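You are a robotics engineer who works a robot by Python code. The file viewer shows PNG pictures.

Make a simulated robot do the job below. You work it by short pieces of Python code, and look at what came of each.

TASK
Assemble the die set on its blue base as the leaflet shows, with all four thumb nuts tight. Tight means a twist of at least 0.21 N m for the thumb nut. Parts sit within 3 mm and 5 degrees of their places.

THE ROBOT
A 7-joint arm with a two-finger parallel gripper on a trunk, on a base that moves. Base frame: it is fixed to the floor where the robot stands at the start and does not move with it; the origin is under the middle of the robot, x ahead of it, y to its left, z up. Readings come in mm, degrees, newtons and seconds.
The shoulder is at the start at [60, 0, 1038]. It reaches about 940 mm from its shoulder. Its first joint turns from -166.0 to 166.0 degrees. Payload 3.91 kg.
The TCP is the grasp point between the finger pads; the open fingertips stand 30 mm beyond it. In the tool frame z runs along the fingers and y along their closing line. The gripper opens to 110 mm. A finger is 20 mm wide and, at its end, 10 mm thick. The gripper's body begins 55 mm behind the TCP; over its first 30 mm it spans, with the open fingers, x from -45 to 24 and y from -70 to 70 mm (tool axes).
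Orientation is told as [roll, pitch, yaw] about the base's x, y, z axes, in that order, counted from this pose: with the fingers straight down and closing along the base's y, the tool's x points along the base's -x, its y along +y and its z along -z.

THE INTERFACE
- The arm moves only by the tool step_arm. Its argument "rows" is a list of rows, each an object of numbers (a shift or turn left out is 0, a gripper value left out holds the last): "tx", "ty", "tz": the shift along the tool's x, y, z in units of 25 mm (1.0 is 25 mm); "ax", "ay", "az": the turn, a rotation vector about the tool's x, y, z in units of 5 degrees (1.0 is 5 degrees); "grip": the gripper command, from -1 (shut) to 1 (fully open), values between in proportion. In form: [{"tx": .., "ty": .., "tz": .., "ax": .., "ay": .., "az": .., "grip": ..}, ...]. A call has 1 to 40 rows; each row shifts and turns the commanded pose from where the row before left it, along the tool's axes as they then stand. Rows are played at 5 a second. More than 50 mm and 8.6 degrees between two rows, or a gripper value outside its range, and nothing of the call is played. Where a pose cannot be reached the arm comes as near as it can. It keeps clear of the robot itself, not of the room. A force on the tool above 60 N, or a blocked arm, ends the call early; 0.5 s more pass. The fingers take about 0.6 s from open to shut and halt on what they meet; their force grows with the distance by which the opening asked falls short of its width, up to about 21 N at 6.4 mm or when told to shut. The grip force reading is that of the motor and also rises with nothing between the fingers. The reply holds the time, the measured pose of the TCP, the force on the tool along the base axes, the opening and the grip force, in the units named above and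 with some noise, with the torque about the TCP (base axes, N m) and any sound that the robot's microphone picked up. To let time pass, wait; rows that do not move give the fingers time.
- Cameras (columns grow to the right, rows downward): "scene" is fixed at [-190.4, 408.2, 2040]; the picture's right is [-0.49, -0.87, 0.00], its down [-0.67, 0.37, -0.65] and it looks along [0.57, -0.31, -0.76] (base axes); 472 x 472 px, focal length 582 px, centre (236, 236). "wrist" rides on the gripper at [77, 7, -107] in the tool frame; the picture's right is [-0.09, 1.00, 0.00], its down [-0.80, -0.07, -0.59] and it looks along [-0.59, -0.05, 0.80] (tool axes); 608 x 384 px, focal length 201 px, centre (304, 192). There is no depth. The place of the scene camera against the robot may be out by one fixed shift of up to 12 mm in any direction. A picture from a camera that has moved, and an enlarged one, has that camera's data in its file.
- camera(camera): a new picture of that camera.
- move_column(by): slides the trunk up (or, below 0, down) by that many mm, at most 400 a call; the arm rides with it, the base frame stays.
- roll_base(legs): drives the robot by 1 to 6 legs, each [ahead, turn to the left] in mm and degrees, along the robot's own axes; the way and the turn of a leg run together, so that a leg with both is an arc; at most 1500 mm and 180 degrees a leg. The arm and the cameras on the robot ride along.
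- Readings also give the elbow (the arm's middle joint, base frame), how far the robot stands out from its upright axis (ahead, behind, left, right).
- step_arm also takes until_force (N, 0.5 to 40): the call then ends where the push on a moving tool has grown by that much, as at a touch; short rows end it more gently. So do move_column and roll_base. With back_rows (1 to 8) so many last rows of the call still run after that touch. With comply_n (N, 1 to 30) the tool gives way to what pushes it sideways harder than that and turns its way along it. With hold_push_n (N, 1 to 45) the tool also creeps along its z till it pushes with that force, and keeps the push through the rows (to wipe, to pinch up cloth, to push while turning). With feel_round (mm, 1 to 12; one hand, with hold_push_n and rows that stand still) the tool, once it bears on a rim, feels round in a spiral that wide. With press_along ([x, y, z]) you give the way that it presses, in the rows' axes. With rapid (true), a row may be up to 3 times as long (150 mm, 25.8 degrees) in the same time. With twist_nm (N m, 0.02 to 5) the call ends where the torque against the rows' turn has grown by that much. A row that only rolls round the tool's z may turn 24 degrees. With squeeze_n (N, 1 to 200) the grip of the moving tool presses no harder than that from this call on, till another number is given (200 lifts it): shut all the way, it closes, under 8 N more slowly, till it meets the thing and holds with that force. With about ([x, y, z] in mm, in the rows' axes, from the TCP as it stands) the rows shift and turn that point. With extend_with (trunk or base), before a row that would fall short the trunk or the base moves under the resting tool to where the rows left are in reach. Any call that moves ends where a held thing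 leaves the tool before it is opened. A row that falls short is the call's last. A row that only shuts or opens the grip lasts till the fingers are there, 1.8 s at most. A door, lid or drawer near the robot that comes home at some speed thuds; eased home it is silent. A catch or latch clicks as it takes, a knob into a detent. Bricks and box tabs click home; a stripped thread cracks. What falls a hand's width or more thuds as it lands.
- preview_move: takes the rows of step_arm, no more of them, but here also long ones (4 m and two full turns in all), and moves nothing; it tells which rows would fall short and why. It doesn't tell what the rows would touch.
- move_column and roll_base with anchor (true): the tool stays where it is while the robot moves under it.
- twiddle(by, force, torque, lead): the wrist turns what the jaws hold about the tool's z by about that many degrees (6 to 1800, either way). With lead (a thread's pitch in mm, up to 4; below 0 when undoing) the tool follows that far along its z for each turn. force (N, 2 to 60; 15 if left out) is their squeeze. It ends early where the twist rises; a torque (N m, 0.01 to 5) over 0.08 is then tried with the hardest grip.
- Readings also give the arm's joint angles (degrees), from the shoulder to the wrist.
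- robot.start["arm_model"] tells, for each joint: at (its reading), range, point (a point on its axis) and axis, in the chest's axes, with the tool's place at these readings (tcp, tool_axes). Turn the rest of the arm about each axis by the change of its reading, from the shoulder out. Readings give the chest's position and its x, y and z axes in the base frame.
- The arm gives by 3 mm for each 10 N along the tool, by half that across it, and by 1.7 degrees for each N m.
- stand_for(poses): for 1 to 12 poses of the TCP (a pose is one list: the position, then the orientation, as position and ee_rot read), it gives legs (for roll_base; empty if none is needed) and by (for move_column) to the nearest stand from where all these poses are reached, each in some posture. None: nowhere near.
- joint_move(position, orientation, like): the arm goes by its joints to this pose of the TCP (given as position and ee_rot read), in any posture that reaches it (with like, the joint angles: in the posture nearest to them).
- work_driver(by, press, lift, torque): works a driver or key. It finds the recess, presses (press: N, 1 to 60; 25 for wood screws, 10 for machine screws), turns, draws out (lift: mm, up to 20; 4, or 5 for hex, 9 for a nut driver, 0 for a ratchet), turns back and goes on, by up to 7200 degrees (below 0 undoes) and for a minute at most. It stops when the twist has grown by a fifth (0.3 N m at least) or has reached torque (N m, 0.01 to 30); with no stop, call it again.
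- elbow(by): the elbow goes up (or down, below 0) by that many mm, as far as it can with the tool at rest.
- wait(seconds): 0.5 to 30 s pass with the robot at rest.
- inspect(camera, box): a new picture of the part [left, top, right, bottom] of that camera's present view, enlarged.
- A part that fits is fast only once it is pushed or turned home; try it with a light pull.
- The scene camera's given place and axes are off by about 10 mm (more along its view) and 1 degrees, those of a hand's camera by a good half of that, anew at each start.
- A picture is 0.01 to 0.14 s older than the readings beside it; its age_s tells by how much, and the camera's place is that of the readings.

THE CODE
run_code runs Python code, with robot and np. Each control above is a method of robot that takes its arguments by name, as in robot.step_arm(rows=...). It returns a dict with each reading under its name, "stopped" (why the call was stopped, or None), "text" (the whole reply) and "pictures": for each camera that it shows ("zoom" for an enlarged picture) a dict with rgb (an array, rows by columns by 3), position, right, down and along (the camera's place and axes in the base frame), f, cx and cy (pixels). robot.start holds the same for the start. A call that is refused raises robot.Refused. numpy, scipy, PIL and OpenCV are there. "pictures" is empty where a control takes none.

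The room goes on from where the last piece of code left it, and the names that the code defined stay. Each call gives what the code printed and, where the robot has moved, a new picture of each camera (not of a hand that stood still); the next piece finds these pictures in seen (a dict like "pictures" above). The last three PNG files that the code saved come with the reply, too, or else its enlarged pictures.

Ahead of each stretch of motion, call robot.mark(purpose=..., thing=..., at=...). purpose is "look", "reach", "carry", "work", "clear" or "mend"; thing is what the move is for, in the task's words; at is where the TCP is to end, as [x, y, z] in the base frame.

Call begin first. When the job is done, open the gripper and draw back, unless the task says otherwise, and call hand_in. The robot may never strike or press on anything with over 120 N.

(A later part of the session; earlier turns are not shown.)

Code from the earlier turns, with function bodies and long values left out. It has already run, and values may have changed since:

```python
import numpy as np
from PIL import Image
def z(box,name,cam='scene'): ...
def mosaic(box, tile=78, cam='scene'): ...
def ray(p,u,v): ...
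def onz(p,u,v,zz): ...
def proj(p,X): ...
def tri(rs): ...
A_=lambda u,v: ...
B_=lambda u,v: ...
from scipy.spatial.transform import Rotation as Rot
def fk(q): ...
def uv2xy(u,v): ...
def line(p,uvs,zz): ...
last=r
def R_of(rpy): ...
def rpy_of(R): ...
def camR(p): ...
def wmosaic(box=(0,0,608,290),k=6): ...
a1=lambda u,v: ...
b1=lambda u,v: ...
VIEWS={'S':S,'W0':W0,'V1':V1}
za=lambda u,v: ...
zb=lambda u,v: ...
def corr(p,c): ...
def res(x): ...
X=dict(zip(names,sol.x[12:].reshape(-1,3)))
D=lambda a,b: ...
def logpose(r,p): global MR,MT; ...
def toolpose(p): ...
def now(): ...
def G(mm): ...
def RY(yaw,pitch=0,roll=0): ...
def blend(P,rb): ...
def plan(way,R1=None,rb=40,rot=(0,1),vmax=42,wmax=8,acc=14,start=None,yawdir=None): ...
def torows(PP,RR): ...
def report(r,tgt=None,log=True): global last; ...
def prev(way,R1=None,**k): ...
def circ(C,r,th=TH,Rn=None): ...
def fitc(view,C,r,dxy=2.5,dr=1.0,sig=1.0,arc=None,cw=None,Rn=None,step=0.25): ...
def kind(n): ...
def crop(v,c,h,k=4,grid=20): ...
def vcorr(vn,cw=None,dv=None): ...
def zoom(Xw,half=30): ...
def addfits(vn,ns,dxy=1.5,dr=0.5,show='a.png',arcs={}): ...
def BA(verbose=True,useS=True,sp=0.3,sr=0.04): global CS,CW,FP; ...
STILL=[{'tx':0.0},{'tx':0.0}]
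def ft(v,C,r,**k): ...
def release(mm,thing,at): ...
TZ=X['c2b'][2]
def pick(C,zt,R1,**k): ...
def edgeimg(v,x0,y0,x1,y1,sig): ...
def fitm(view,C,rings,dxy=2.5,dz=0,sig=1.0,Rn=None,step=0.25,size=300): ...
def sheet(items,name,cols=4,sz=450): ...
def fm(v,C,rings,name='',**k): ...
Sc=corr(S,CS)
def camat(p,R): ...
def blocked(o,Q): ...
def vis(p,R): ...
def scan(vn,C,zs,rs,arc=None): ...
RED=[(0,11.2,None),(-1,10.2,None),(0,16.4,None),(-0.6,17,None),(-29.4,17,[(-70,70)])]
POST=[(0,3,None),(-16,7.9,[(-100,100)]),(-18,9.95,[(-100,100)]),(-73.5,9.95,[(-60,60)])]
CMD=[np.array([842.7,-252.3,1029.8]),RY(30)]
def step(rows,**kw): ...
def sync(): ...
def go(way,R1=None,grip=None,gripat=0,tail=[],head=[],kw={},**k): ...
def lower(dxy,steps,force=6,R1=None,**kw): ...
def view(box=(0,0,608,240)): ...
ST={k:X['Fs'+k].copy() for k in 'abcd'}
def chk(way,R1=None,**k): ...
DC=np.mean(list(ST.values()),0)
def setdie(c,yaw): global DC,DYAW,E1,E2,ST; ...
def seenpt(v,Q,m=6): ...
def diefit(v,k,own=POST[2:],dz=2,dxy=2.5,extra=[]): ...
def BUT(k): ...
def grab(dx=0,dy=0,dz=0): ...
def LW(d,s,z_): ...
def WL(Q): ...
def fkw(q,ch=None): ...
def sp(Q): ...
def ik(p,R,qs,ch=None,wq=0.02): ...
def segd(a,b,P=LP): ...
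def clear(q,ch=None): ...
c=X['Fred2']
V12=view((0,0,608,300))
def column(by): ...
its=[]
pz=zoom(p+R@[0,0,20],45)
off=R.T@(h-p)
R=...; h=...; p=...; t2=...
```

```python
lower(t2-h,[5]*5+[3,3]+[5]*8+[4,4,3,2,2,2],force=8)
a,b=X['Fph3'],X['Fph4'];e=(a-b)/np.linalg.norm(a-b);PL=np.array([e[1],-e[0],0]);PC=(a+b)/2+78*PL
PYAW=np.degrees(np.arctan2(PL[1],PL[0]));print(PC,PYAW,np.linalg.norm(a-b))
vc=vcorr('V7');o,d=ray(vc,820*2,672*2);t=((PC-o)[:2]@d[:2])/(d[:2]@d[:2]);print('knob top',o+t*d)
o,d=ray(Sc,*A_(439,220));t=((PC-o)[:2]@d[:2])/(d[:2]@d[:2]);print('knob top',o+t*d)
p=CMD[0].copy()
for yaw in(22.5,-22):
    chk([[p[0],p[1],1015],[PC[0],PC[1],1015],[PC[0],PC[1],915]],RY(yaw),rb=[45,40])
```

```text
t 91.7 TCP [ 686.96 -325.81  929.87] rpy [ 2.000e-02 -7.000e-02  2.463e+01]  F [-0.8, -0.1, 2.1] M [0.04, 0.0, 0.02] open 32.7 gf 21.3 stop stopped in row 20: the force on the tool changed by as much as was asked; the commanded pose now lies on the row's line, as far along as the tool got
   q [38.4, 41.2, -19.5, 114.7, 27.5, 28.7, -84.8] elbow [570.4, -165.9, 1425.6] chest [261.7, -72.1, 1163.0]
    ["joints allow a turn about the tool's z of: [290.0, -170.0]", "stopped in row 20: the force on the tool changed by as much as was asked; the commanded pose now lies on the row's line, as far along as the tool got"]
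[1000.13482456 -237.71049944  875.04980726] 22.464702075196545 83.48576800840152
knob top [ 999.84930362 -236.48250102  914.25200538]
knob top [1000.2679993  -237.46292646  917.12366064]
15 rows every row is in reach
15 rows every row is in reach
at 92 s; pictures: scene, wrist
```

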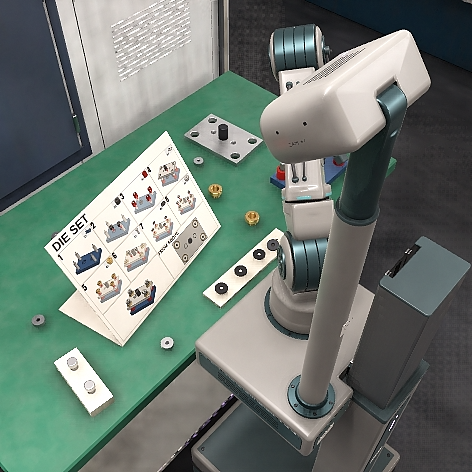

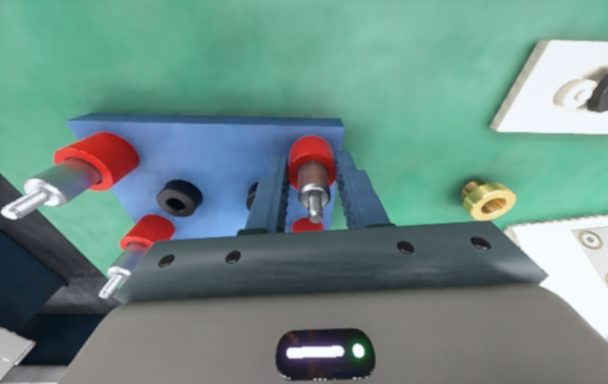

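```python
p=CMD[0].copy()
release(54,'red spacer',p+[0,0,70])
robot.mark(purpose='reach',thing='top plate',at=[PC[0],PC[1],912])
go([[p[0],p[1],1015],[PC[0],PC[1],1010],[PC[0],PC[1],912]],RY(22.5),rb=[45,50],acc=12,tail=STILL)
V14=view((100,0,520,240));Image.fromarray(V14['rgb']).resize((1680,960)).save('a.png')
p,R=now();its=[]
def PLATE(yaw,which=[(-1,-1),(-1,1)]):
    a=np.radians(yaw);L=np.array([np.cos(a),np.sin(a),0]);Wd=np.array([-L[1],L[0],0])
    return [(L*78*i+Wd*42*j+[0,0,dz_],r_,None) for i,j in which for dz_,r_ in((0,14.5),(-1.5,13.0))]
for j in(-1,1):
    a=np.radians(PYAW);Q=PC-78*PL+42*j*np.array([-PL[1],PL[0],0]);Q[2]=TZ+16
    fm(V14,Q,[(0,14.5,None),(-1.5,13,None)],'hole',dxy=4)
sheet(its,'b.png')
```

```text
t 96.0 TCP [1000.35 -236.7   909.88] rpy [ 0.22 -0.07 22.64] ('err', array([ 0.22,  1.01, -2.12])) F [0.2, -0.2, 0.3] M [-0.02, 0.01, -0.01] open 54.1 gf 0.1 stop None
   q [25.5, 74.6, -21.3, 43.1, 22.8, 65.4, -46.2] elbow [690.6, -118.3, 1229.0] chest [261.9, -72.3, 1163.0]
    ['mean force: [-0.06, -0.27, -0.07]', "joints allow a turn about the tool's z of: [230.0, -140.0]"]
hole [ 947.28 -305.23  876.22] s1.70 tool [ 75.4  -42.95  33.4 ]
hole [ 915.53 -227.7   876.22] s2.11 tool [74.86 40.82 33.72]
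at 96 s; pictures: scene, wrist, a.png, b.png
```

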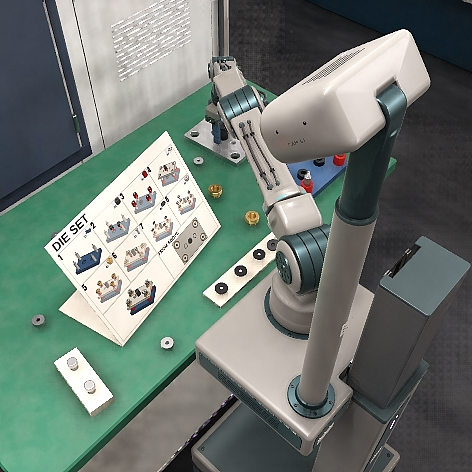

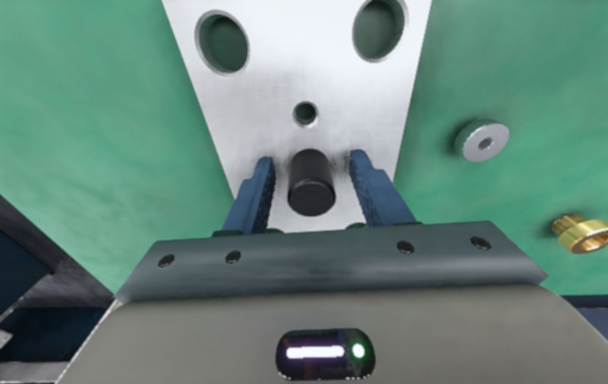

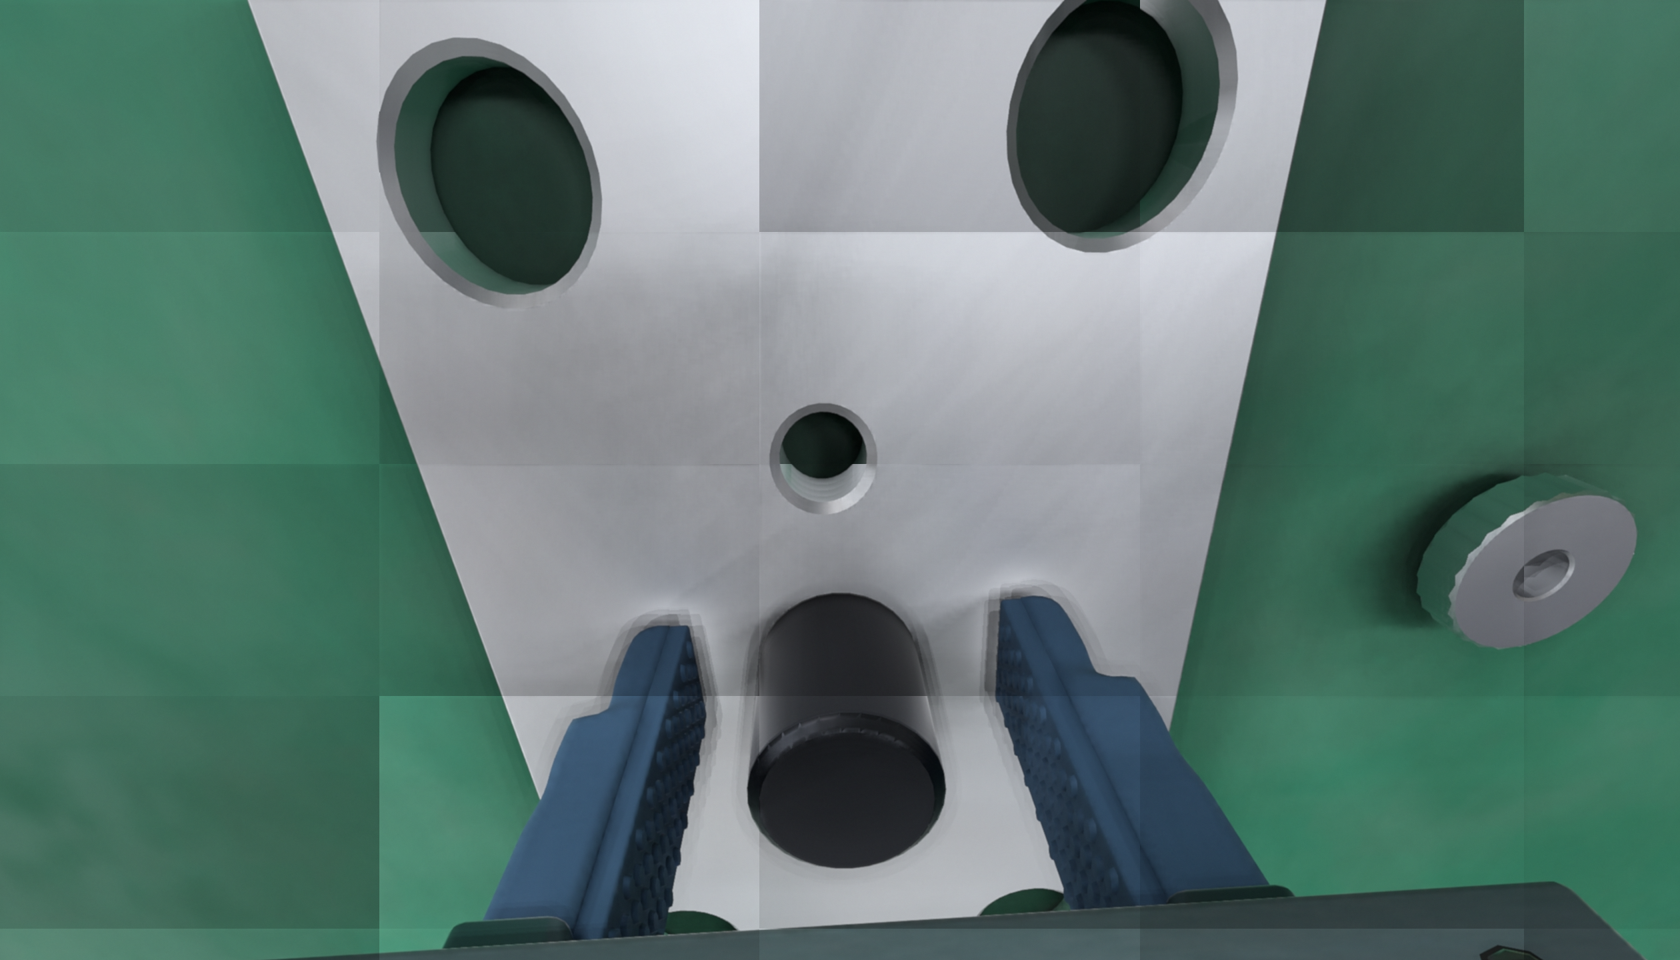

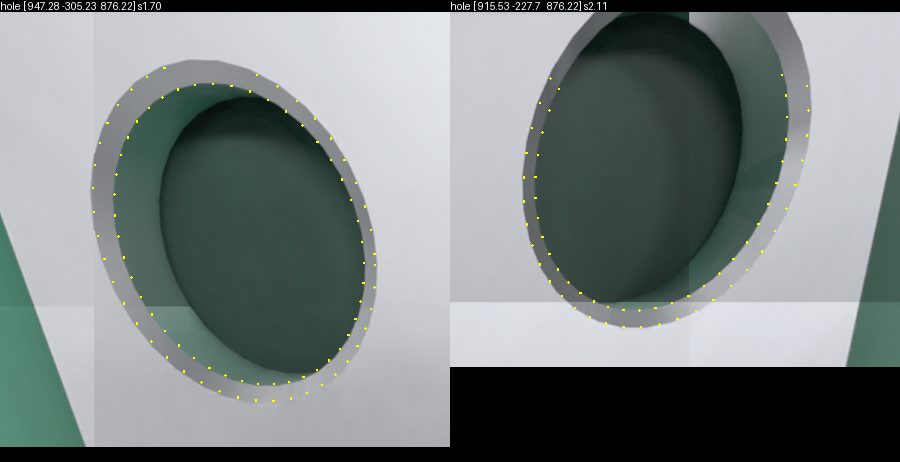

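```python
grab(-2.9,-1.6,-1.0)
def holes(v,zt=34.5):
    p,R=toolpose(v);out=[]
    for j in(-1,1): out.append(fm(v,p+R@[78,42*j,zt],[(0,14.5,None),(-1.5,13,None)],'hole',dxy=3,dz=3))
    return out
if 24<last['opening']<32:
    p=CMD[0].copy()
    robot.mark(purpose='carry',thing='top plate',at=[DC[0],DC[1],963])
    go([[p[0],p[1],1000]],vmax=24,acc=7,tail=STILL)
    V15=view((100,0,520,240));its=[];holes(V15);sheet(its,'b.png')
```

```text
t 97.1 TCP [1003.14 -238.25  909.92] rpy [ 0.09  0.13 22.66]  F [-0.2, -0.2, 0.4] M [-0.05, 0.05, -0.01] open 30.1 gf 20.9 stop None
   q [25.7, 75.4, -21.4, 41.1, 22.7, 66.3, -45.8] elbow [688.6, -120.0, 1229.3] chest [261.8, -72.2, 1163.0]
    ["joints allow a turn about the tool's z of: [230.0, -140.0]"]
t 99.9 TCP [1003.28 -237.5   998.06] rpy [ 0.16  0.19 22.66] ('err', array([-0.14,  0.42, -1.94])) F [0.0, 0.5, -12.7] M [-0.02, 0.01, 0.01] open 30.0 gf 21.4 stop None
   q [24.6, 68.2, -24.3, 41.5, 23.6, 73.7, -46.1] elbow [679.9, -112.3, 1271.7] chest [262.0, -73.7, 1161.3]
    ['mean force: [-0.1, 0.13, -12.86]', "joints allow a turn about the tool's z of: [230.0, -140.0]"]
hole [ 946.8  -305.03  964.5 ] s2.14 tool [ 78.03 -40.64  33.71]
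hole [ 915.37 -228.37  964.54] s2.03 tool [77.49 42.21 33.9 ]
at 100 s; pictures: scene, wrist, b.png
```

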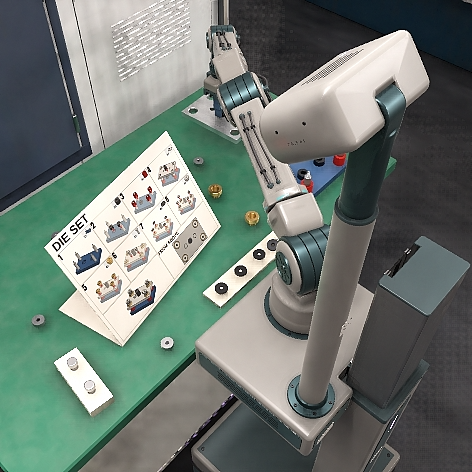

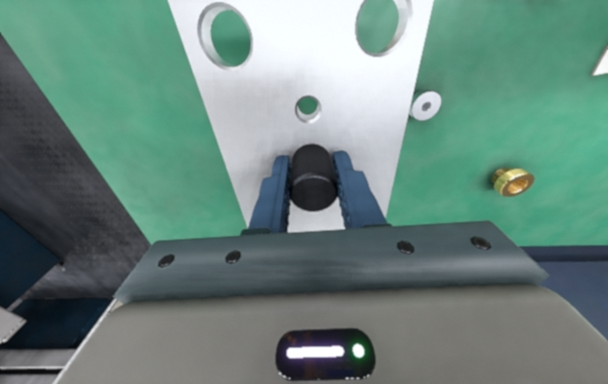

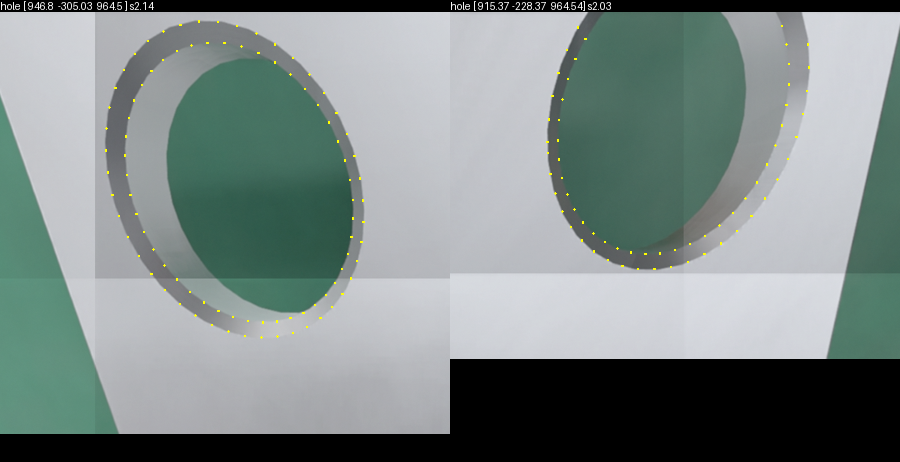

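```python
p,R=now();its=[]
def PLT(R): return [(R@[78,42*j,dz_],r_,None) for j in(-1,1) for dz_,r_ in((0,14.6),(1.5,13.1))]+[(R@[38,0,dz_],r_,None) for dz_,r_ in((0,7.6),(1.5,6.2))]
c=fm(V15,p+R@[0,0,35],PLT(R@Rot.from_euler('z',0.35,degrees=True).as_matrix()),'plate',dxy=2,dz=2.5,size=900)
sheet(its,'b.png',sz=900)
p=CMD[0].copy()
go([[p[0]-15,p[1]-9,1035],[DC[0],DC[1],1035],[DC[0],DC[1],997]],RY(-71.25),rb=[30,22],rot=(0.03,0.85),vmax=28,wmax=6,acc=7,tail=STILL)
V16=view((100,0,520,240));Image.fromarray(V16['rgb']).resize((1680,960)).save('a.png')
```

```text
plate [1003.19 -237.14  962.61] s1.35 tool [-0.18  0.27 35.46]
t 104.8 TCP [ 751.43 -387.97  996.71] rpy [ -0.4    0.21 -70.85] ('err', array([ 0.05, -2.27, -0.29])) F [0.2, 0.7, -13.1] M [0.02, -0.06, 0.03] open 30.0 gf 21.2 stop None
   q [26.2, 48.5, -42.7, 95.6, 39.6, 52.4, 4.1] elbow [613.8, -124.0, 1396.9] chest [261.8, -74.9, 1162.0]
    ['mean force: [-0.07, 0.18, -13.04]', "joints allow a turn about the tool's z of: [180.0, -250.0]"]
at 105 s; pictures: scene, wrist, b.png, a.png
```

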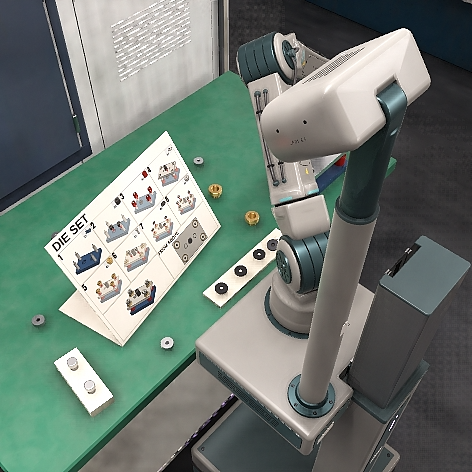

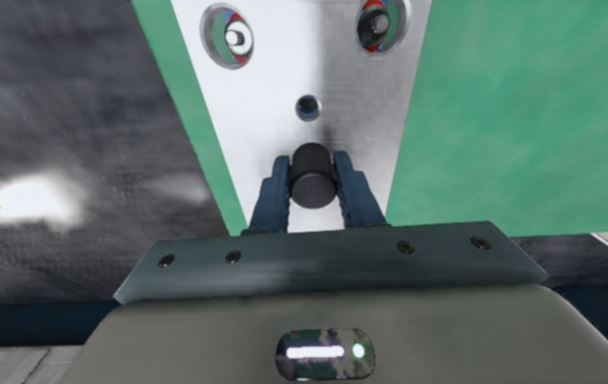

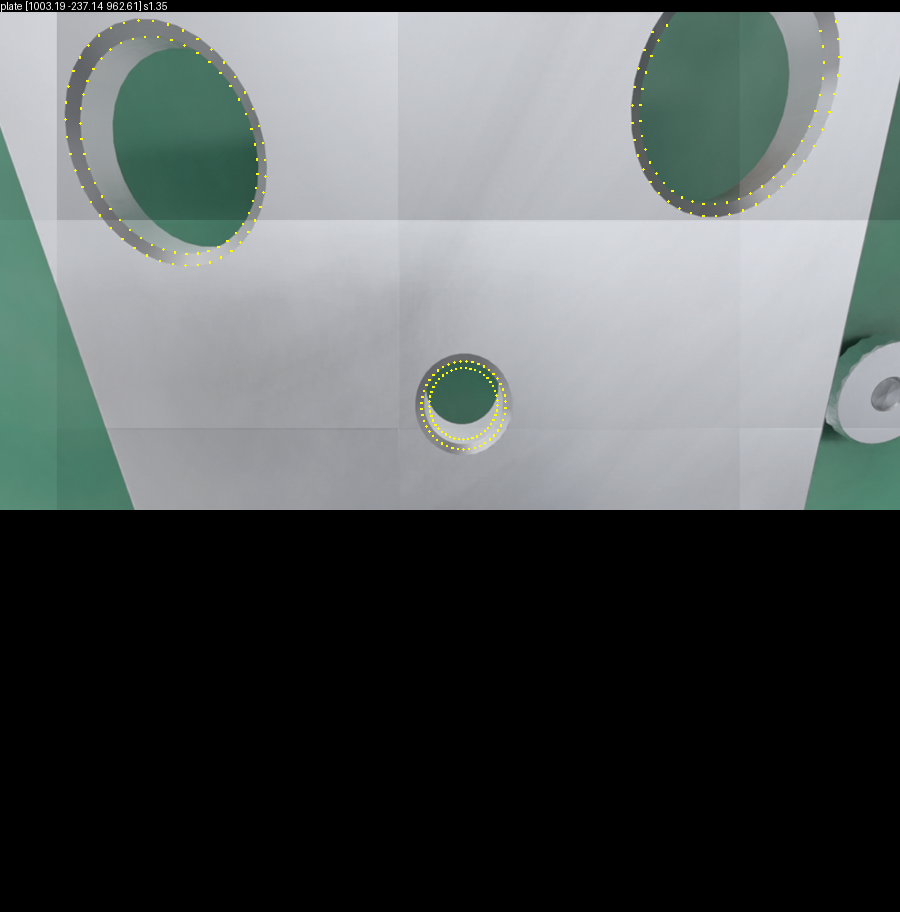

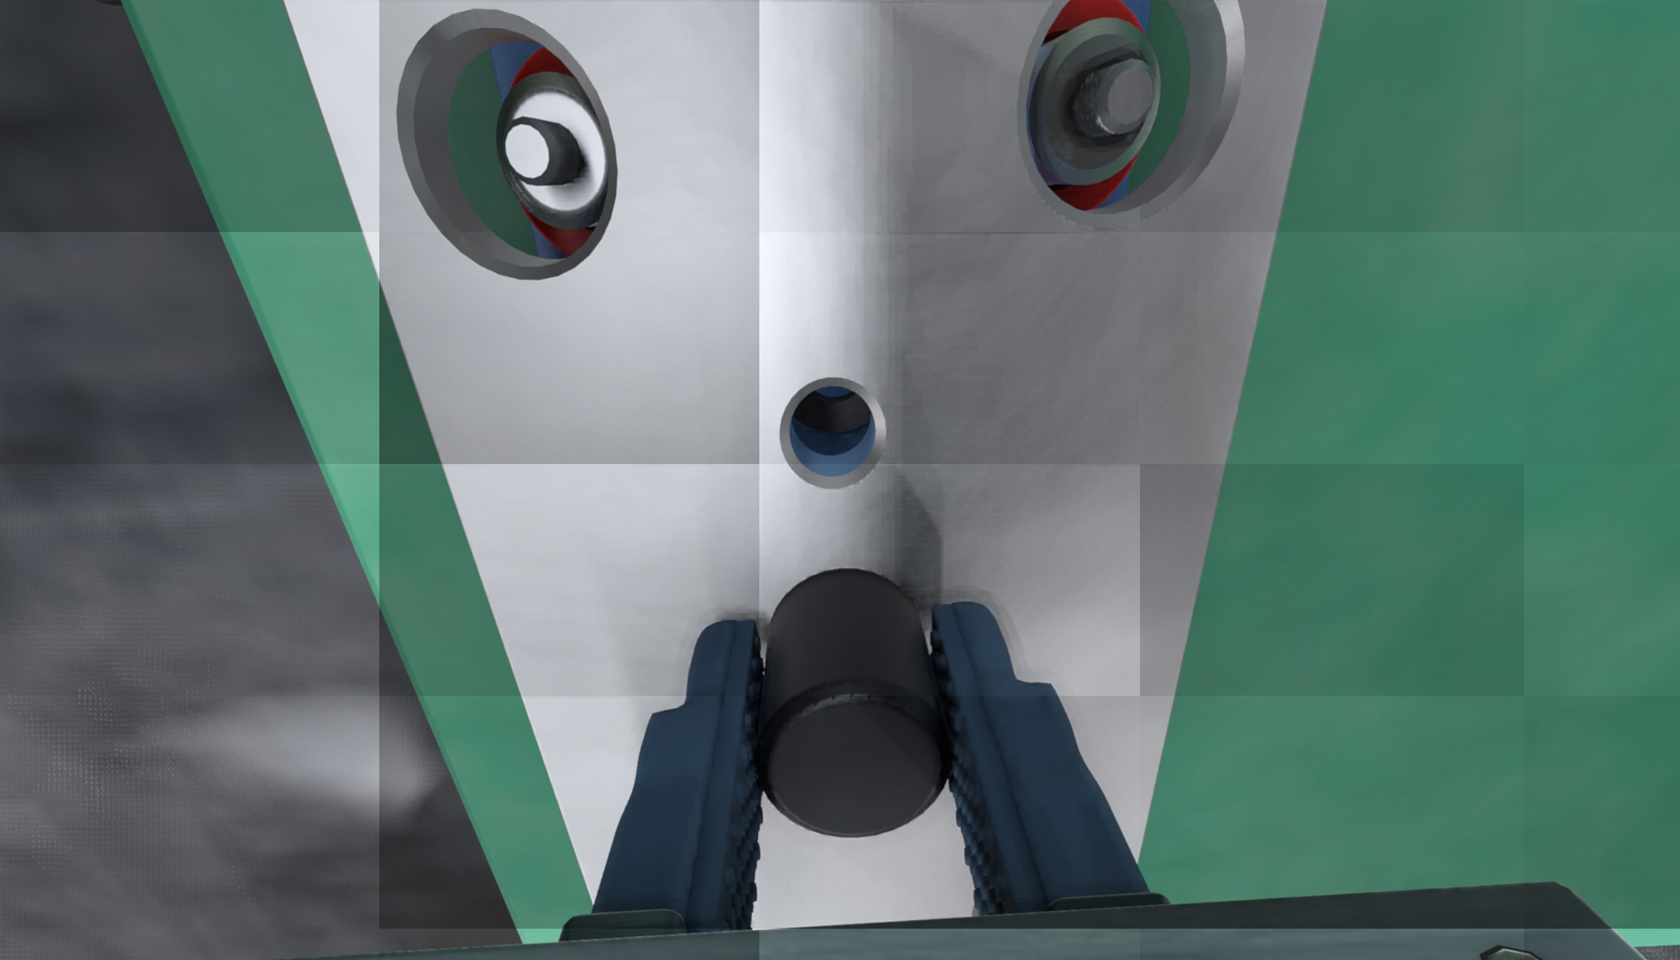

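```python
p,R=toolpose(V16);its=[]
def PLT(R): return [(R@[78,42*j,dz_],r_,None) for j in(-1,1) for dz_,r_ in((0,14.7),(1.5,13.2))]+[(R@[38,0,dz_],r_,None) for dz_,r_ in((0,8.7),(1.5,7.2))]
c=fm(V16,p+R@[0,0,37],PLT(R@Rot.from_euler('z',0.35,degrees=True).as_matrix()),'plate',dxy=2,dz=3)
H=[fm(V16,c+R@[78,42*j,0],[(0,14.7,None),(-1.5,13.2,None)],'hole',dxy=2) for j in(-1,1)]
sm_=fm(V16,c+R@[38,0,0],[(0,8.7,None),(-1.5,7.2,None)],'small',dxy=2)
st=fm(V16,ST['b'],[(0,3,None),(ST['a']-ST['b'],3,None),(-16,7.9,None),(ST['a']-ST['b']-[0,0,16],7.9,None)],'studs',dxy=4,dz=3)
Sb=fm(V16,st,[(0,3,None)],'b',dxy=1.5);Sa=fm(V16,st+ST['a']-ST['b'],[(0,3,None)],'a',dxy=1.5)
sheet(its,'b.png')
ang=lambda v_:np.degrees(np.arctan2(v_[1],v_[0]))
print(np.linalg.norm(H[1]-H[0]),np.linalg.norm(Sa-Sb),ang(H[1]-H[0]),ang(Sa-Sb),(Sa+Sb-H[0]-H[1])/2)
print(now()[0]-p)
```

```text
plate [ 751.63 -387.88  958.77] s2.03 tool [-0.12  0.48 37.94]
hole [ 686.74 -327.49  959.34] s2.31 tool [ 78.21 -41.01  37.94]
hole [ 766.29 -300.64  958.76] s1.54 tool [77.49 42.95 37.93]
small [ 739.36 -351.95  958.91] s2.35 tool [37.84  0.68 37.94]
studs [ 687.9  -326.82  954.92] s1.98 tool [ 78.45 -39.66  42.35]
b [ 687.93 -326.71  954.92] s3.35 tool [ 78.55 -39.6   42.35]
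a [ 767.61 -300.23  954.92] s1.46 tool [77.43 44.35 41.76]
83.96243967198762 83.96575567774421 18.654801663744923 18.38482352056175 [ 1.25008385  0.59506898 -4.12567081]
[0. 0. 0.]
at 105 s; pictures: b.png
```

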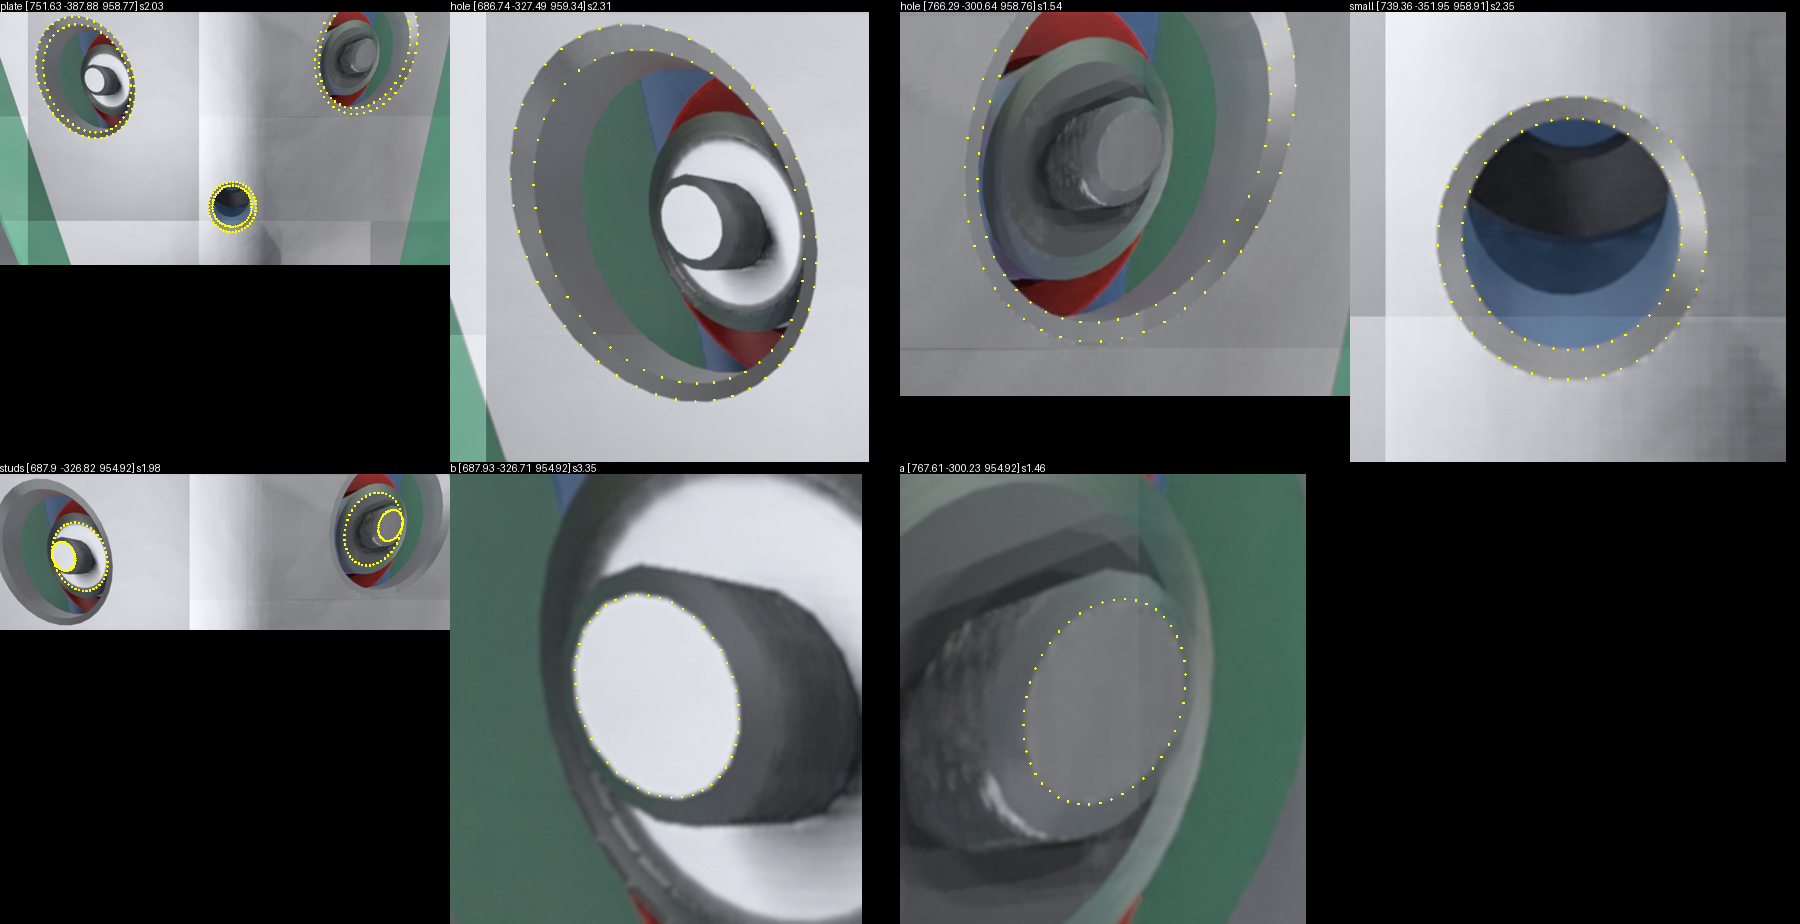

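```python
def move_rel(d,R1=None,fr=[1.0],tail=[],**kw):
    p,R=now();R1=R if R1 is None else R1
    PP=[p]+[p+np.array(d)*np.array([1,1,f]) for f in fr];RR=[R]+[R1]*len(fr)
    return report(step(torows(np.array(PP),np.array(RR))+tail,**kw),log=False)
move_rel([0.77,0.25,-27],R_of([-0.1,0.05,-71.12]),fr=[0.05,0.2,0.45,0.7,0.9,1.0],tail=STILL)
def platefit(v,zt):
    p,R=toolpose(v)
    c=fm(v,p+R@[0,0,zt],PLT(R@Rot.from_euler('z',0.45,degrees=True).as_matrix()),'plate',dxy=2,dz=3)
    H=[fm(v,c+R@[78,42*j,0],[(0,14.7,None),(-1.5,13.2,None)],'hole',dxy=2) for j in(-1,1)]
    st=fm(v,ST['b'],[(0,3,None),(ST['a']-ST['b'],3,None),(-16,7.9,None),(ST['a']-ST['b']-[0,0,16],7.9,None)],'studs',dxy=4,dz=3)
    Sb=fm(v,st,[(0,3,None),(-16,7.9,None)],'b',dxy=1.5);Sa=fm(v,st+ST['a']-ST['b'],[(0,3,None),(-16,7.9,None)],'a',dxy=1.5)
    da=ang(Sa-Sb)-ang(H[1]-H[0]);dm=(Sa+Sb-H[0]-H[1])/2;dc=dm+np.radians(da)*78*E2
    print('turn',round(da,2),'centre shift',dc.round(2),np.linalg.norm(H[1]-H[0]),np.linalg.norm(Sa-Sb));return da,dc
V17=view((150,0,460,130));its=[];da,dc=platefit(V17,39);sheet(its,'b.png',cols=3)
```

```text
t 106.5 TCP [ 751.96 -387.92  970.84] rpy [-5.00e-02 -1.40e-01 -7.13e+01]  F [0.0, 0.3, -12.6] M [-0.04, 0.07, 0.01] open 30.0 gf 20.9 stop None
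   q [26.7, 51.0, -41.7, 96.0, 42.5, 49.8, 2.7] elbow [625.9, -128.5, 1379.3] chest [261.8, -74.9, 1162.1]
    ['mean force: [0.38, 0.21, -13.65]', "joints allow a turn about the tool's z of: [180.0, -250.0]"]
plate [ 752.44 -388.    932.09] s2.17 tool [-0.13  0.45 38.75]
hole [ 688.13 -327.    931.93] s2.44 tool [ 78.26 -40.91  38.75]
hole [ 767.95 -300.87  931.86] s1.76 tool [77.42 43.07 38.75]
studs [ 687.62 -326.68  954.62] s1.74 tool [ 78.68 -41.31  16.06]
b [ 687.62 -326.68  954.62] s2.26 tool [ 78.68 -41.31  16.06]
a [ 767.31 -300.08  954.62] s1.14 tool [78.32 42.7  15.99]
turn 0.33 centre shift [-0.15  0.7  22.72] 83.98582949899503 84.01316282541411
at 107 s; pictures: scene, wrist, b.png
```

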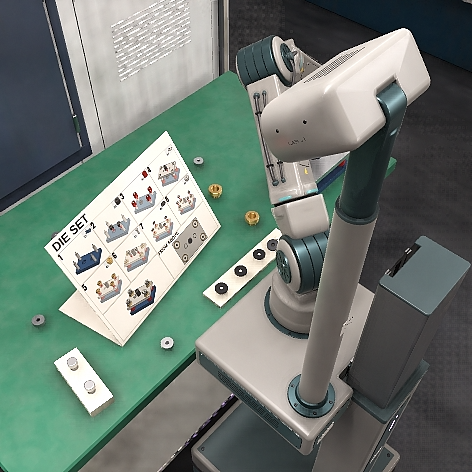

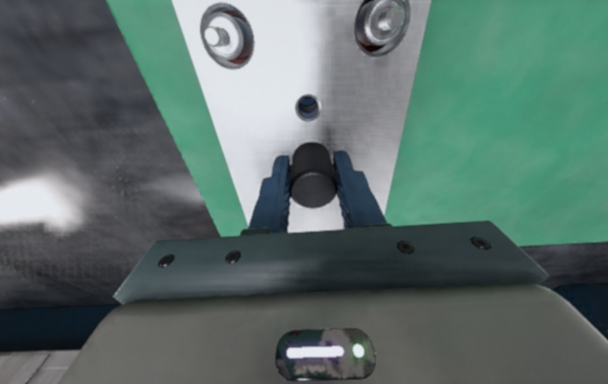

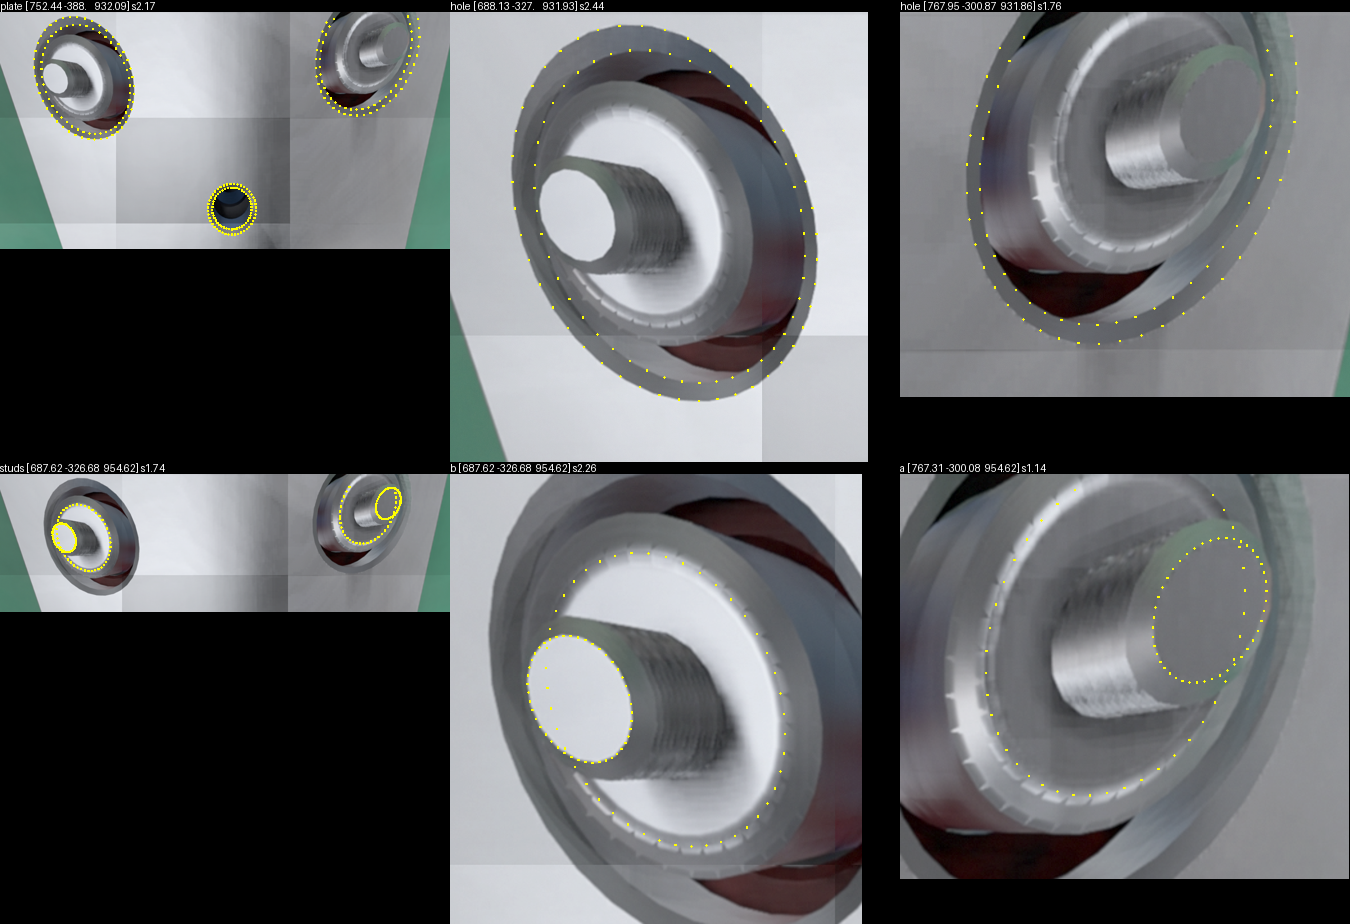

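```python
p,R=now()
lower([-0.13,0.62],[0.5,1,1.5,1.5,1.5,1.5,1.5,1.5],force=12,R1=Rot.from_euler('z',0.3,degrees=True).as_matrix()@R)
V18=view((150,0,460,130));its=[];da,dc=platefit(V18,39);sheet(its,'b.png',cols=3)
```

```text
t 108.6 TCP [ 752.26 -387.27  967.2 ] rpy [-4.000e-02 -1.900e-01 -7.126e+01]  F [0.3, 0.4, -10.4] M [-0.07, 0.11, 0.03] open 30.0 gf 20.2 stop stopped in row 8: the force on the tool changed by as much as was asked; the commanded pose now lies on the row's line, as far along as the tool got
   q [26.9, 51.3, -41.3, 96.1, 42.7, 49.4, 2.5] elbow [621.9, -130.3, 1378.8] chest [261.5, -74.7, 1161.9]
    ["joints allow a turn about the tool's z of: [180.0, -250.0]", "stopped in row 8: the force on the tool changed by as much as was asked; the commanded pose now lies on the row's line, as far along as the tool got"]
plate [ 752.72 -387.3   928.01] s2.19 tool [-0.04  0.46 39.19]
hole [ 688.37 -326.37  927.78] s2.42 tool [ 78.33 -40.91  39.19]
hole [ 768.18 -300.16  927.72] s1.81 tool [77.51 43.1  39.19]
studs [ 688.04 -326.2   954.57] s1.75 tool [ 78.51 -41.19  12.41]
b [ 688.04 -326.2   954.57] s2.26 tool [ 78.51 -41.19  12.41]
a [ 767.73 -299.59  954.57] s1.15 tool [78.11 42.83 12.35]
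turn 0.29 centre shift [-2.000e-02  4.900e-01  2.681e+01] 84.01148157775427 84.01976012427843
at 109 s; pictures: scene, wrist, b.png
```

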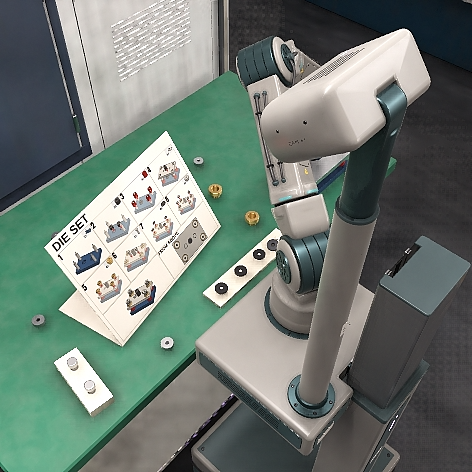

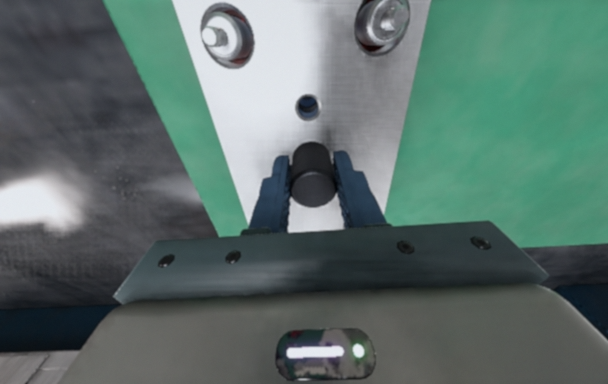

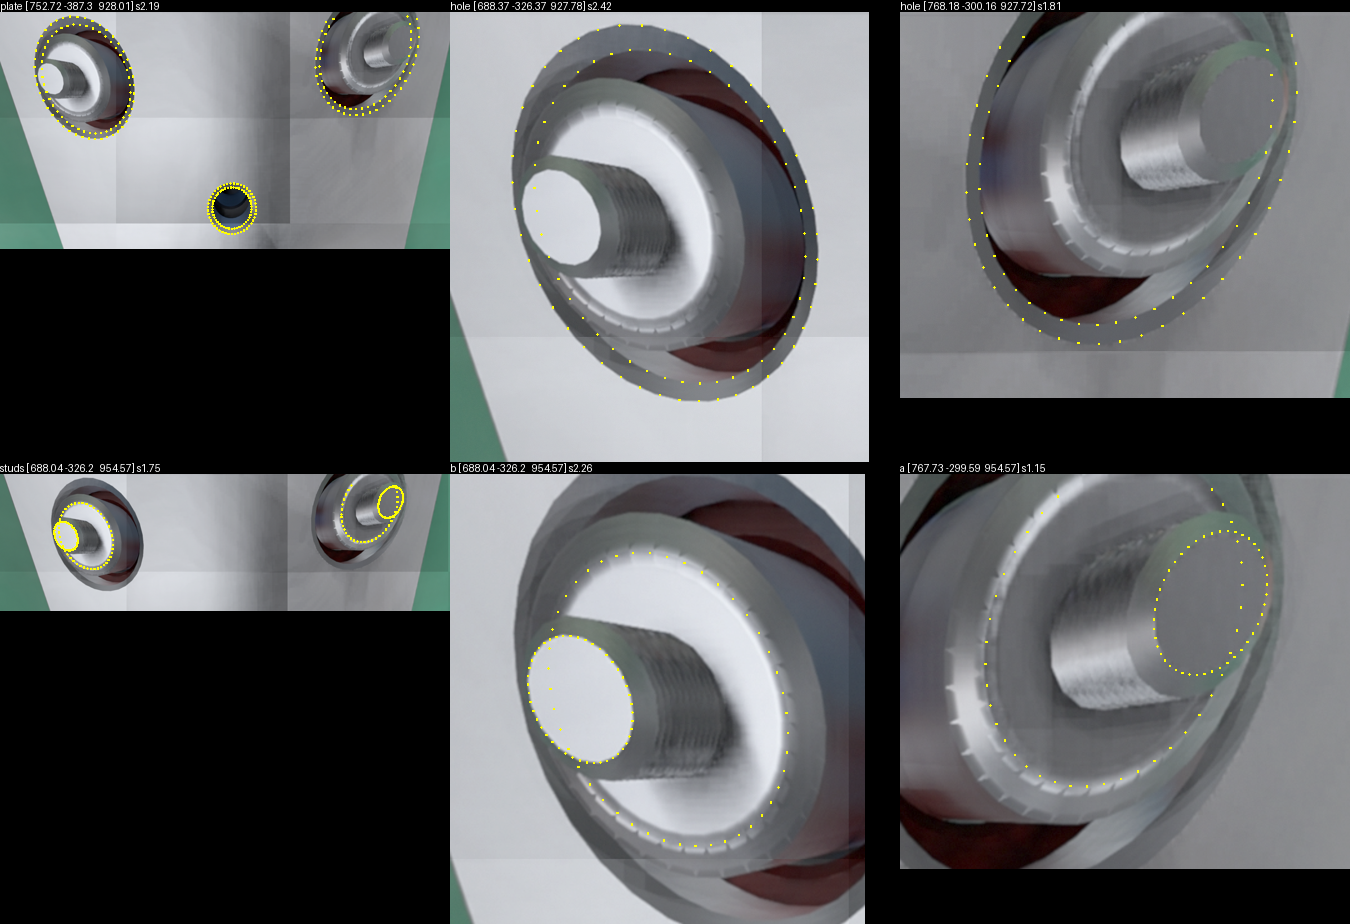

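```python
p,R=now()
move_rel([0,0.45,-3.0],Rot.from_euler('z',0.3,degrees=True).as_matrix()@R,fr=[0,0.4,1.0])
r=release(56,'top plate',p+[0,0,60]);report(r,log=False)
V19=view((150,0,460,130));its=[];da,dc=platefit(V19,37.5);sheet(its,'b.png',cols=3)
c=X['Fbr2'];print(c,X['Fbr1'])
scan('V7',c,c[2]+np.arange(-2,3,.1),np.arange(9,20,.1));scan('V5',c,c[2]+np.arange(-2,3,.1),np.arange(9,20,.1))
scan('V7',c,c[2]+np.arange(-30,-5,.2),np.arange(11,20,.1),[(-60,60)])
c=X['Fbr1'];scan('V4',c,c[2]+np.arange(-30,3,.2),np.arange(11,20,.1),[(-60,60)])
```

```text
t 109.4 TCP [ 751.88 -386.84  967.16] rpy [-4.000e-02 -8.000e-02 -7.083e+01]  F [-0.8, -2.0, -2.5] M [0.18, -0.31, 0.03] open 30.0 gf 21.0 stop None
   q [27.0, 51.2, -41.2, 96.1, 42.5, 49.3, 2.2] elbow [621.9, -130.3, 1378.8] chest [261.6, -72.1, 1162.6]
    ["joints allow a turn about the tool's z of: [180.0, -250.0]"]
t 111.2 TCP [ 753.44 -387.09  966.48] rpy [ 1.000e-02 -3.000e-02 -7.073e+01]  F [0.2, -0.5, 0.9] M [0.0, -0.01, 0.02] open 55.5 gf 0.1 stop None
   q [27.1, 51.4, -41.0, 95.8, 42.5, 49.5, 2.2] elbow [627.7, -127.5, 1377.8] chest [261.5, -71.9, 1162.5]
    ['mean force: [-0.28, 0.04, -1.08]', "joints allow a turn about the tool's z of: [190.0, -250.0]"]
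plate [ 753.97 -386.63  927.23] s2.02 tool [ 0.28  0.64 39.25]
hole [ 689.11 -326.25  927.18] s2.41 tool [ 78.68 -40.66  39.25]
hole [ 768.68 -299.49  927.19] s1.86 tool [77.69 43.29 39.25]
studs [ 689.02 -326.45  953.92] s1.74 tool [ 78.51 -40.81  12.52]
b [ 689.   -326.45  953.92] s2.23 tool [ 78.52 -40.83  12.52]
a [ 768.69 -299.86  953.92] s1.16 tool [77.33 43.18 12.53]
turn -0.14 centre shift [-0.22 -0.34 26.73] 83.95590690327458 84.0131628254142
[ 812.31463781 -109.15526761  886.43385438] [ 676.18974646 -145.99700096  886.43188655]
V7 [(-0.1, 10.1, 2.19), (-0.2, 18.9, 2.15), (0.9, 10.8, 2.05), (1.1, 18.1, 1.67), (-0.1, 14.7, 0.16), (-0.7, 14.4, 0.16), (2.8, 14.5, 0.16), (1.6, 13.8, 0.16)]
V5 [(0.1, 10.1, 1.74), (1.5, 10.6, 1.7), (1.4, 18.0, 1.37), (0.0, 18.9, 1.37), (-2.0, 9.1, 1.23), (2.9, 9.8, 1.11), (2.0, 9.0, 1.04), (-1.6, 16.7, 0.68)]
V7 [(-25.2, 12.6, 2.38), (-26.6, 11.8, 2.36), (-10.8, 19.0, 2.18), (-5.2, 15.9, 1.72), (-9.4, 13.2, 1.69), (-7.8, 14.2, 1.66), (-7.2, 14.5, 1.66), (-12.6, 11.0, 1.6)]
V4 [(-26.2, 11.9, 2.61), (0.6, 11.1, 2.32), (-0.6, 18.9, 2.08), (0.4, 17.9, 1.83), (-11.6, 18.7, 1.79), (-4.8, 13.4, 1.22), (-13.6, 16.3, 1.22), (-4.6, 13.7, 1.22)]
at 111 s; pictures: scene, wrist, b.png
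```

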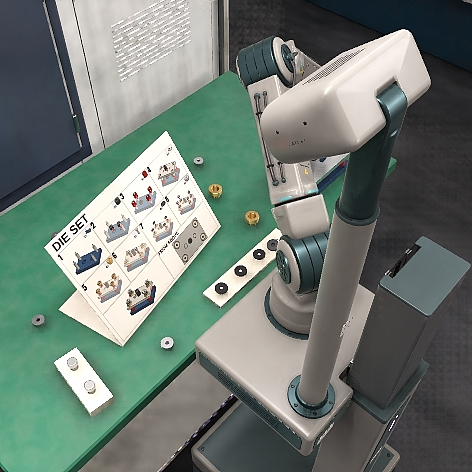

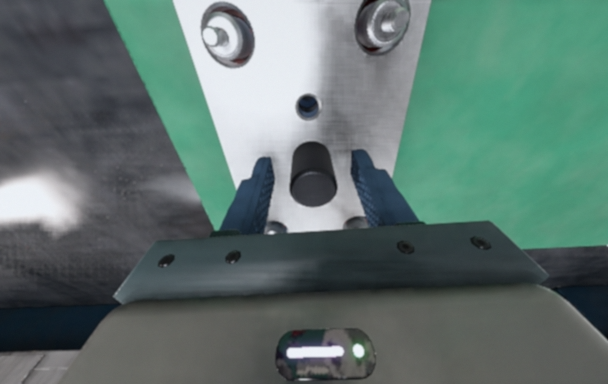

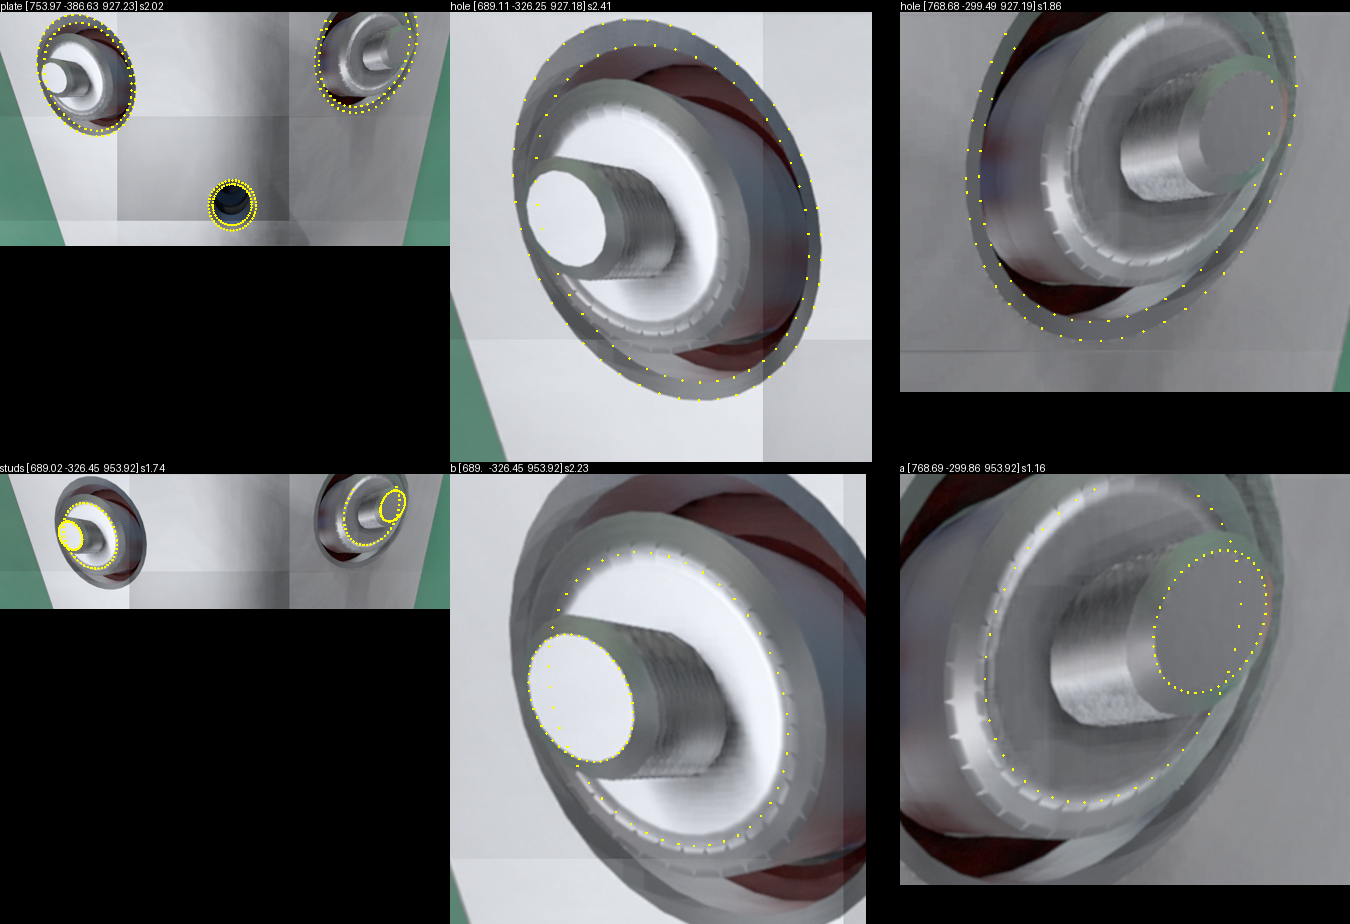

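```python
BUSH=[(0,11.1,None),(-1,10.1,None),(0,18,None),(-1,19,None),(-11,19,[(-70,70)])]
def meas(model,zt,name,dxy=4,dz=3,half=48):
    global its
    p,R=now();pz=zoom(p+R@[0,0,zt+4],half);h=fm(pz,p+R@[0,0,zt],model,name,dxy=dxy,dz=dz);return R.T@(h-p)
sync()
p=CMD[0].copy();c=X['Fbr1']
robot.mark(purpose='reach',thing='brass bush',at=[c[0],c[1],908])
go([[p[0],p[1],1020],[c[0],c[1],1010],[c[0],c[1],908.3]],RY(10),grip=58,gripat=0.2,rb=[25,60],rot=(0.05,0.85),acc=12,tail=STILL)
its=[];off=meas(BUSH,21,'br1');sheet(its,'b.png')
```

```text
t 114.9 TCP [ 673.84 -145.61  902.44] rpy [-0.08 -0.25 10.  ] ('err', array([-2.35,  0.39, -5.86])) F [0.1, -1.1, 0.3] M [-0.03, -0.01, 0.0] open 57.9 gf 0.1 stop None
   q [22.0, 37.8, -11.3, 131.4, 32.3, 13.0, -54.7] elbow [578.8, -81.4, 1441.3] chest [261.3, -71.7, 1162.8]
    ['mean force: [0.06, -0.1, -0.51]', "joints allow a turn about the tool's z of: [260.0, -210.0]"]
br1 [ 677.27 -144.3   883.61] s1.18 tool [-3.52  0.71 18.84]
at 115 s; pictures: scene, wrist, b.png
```

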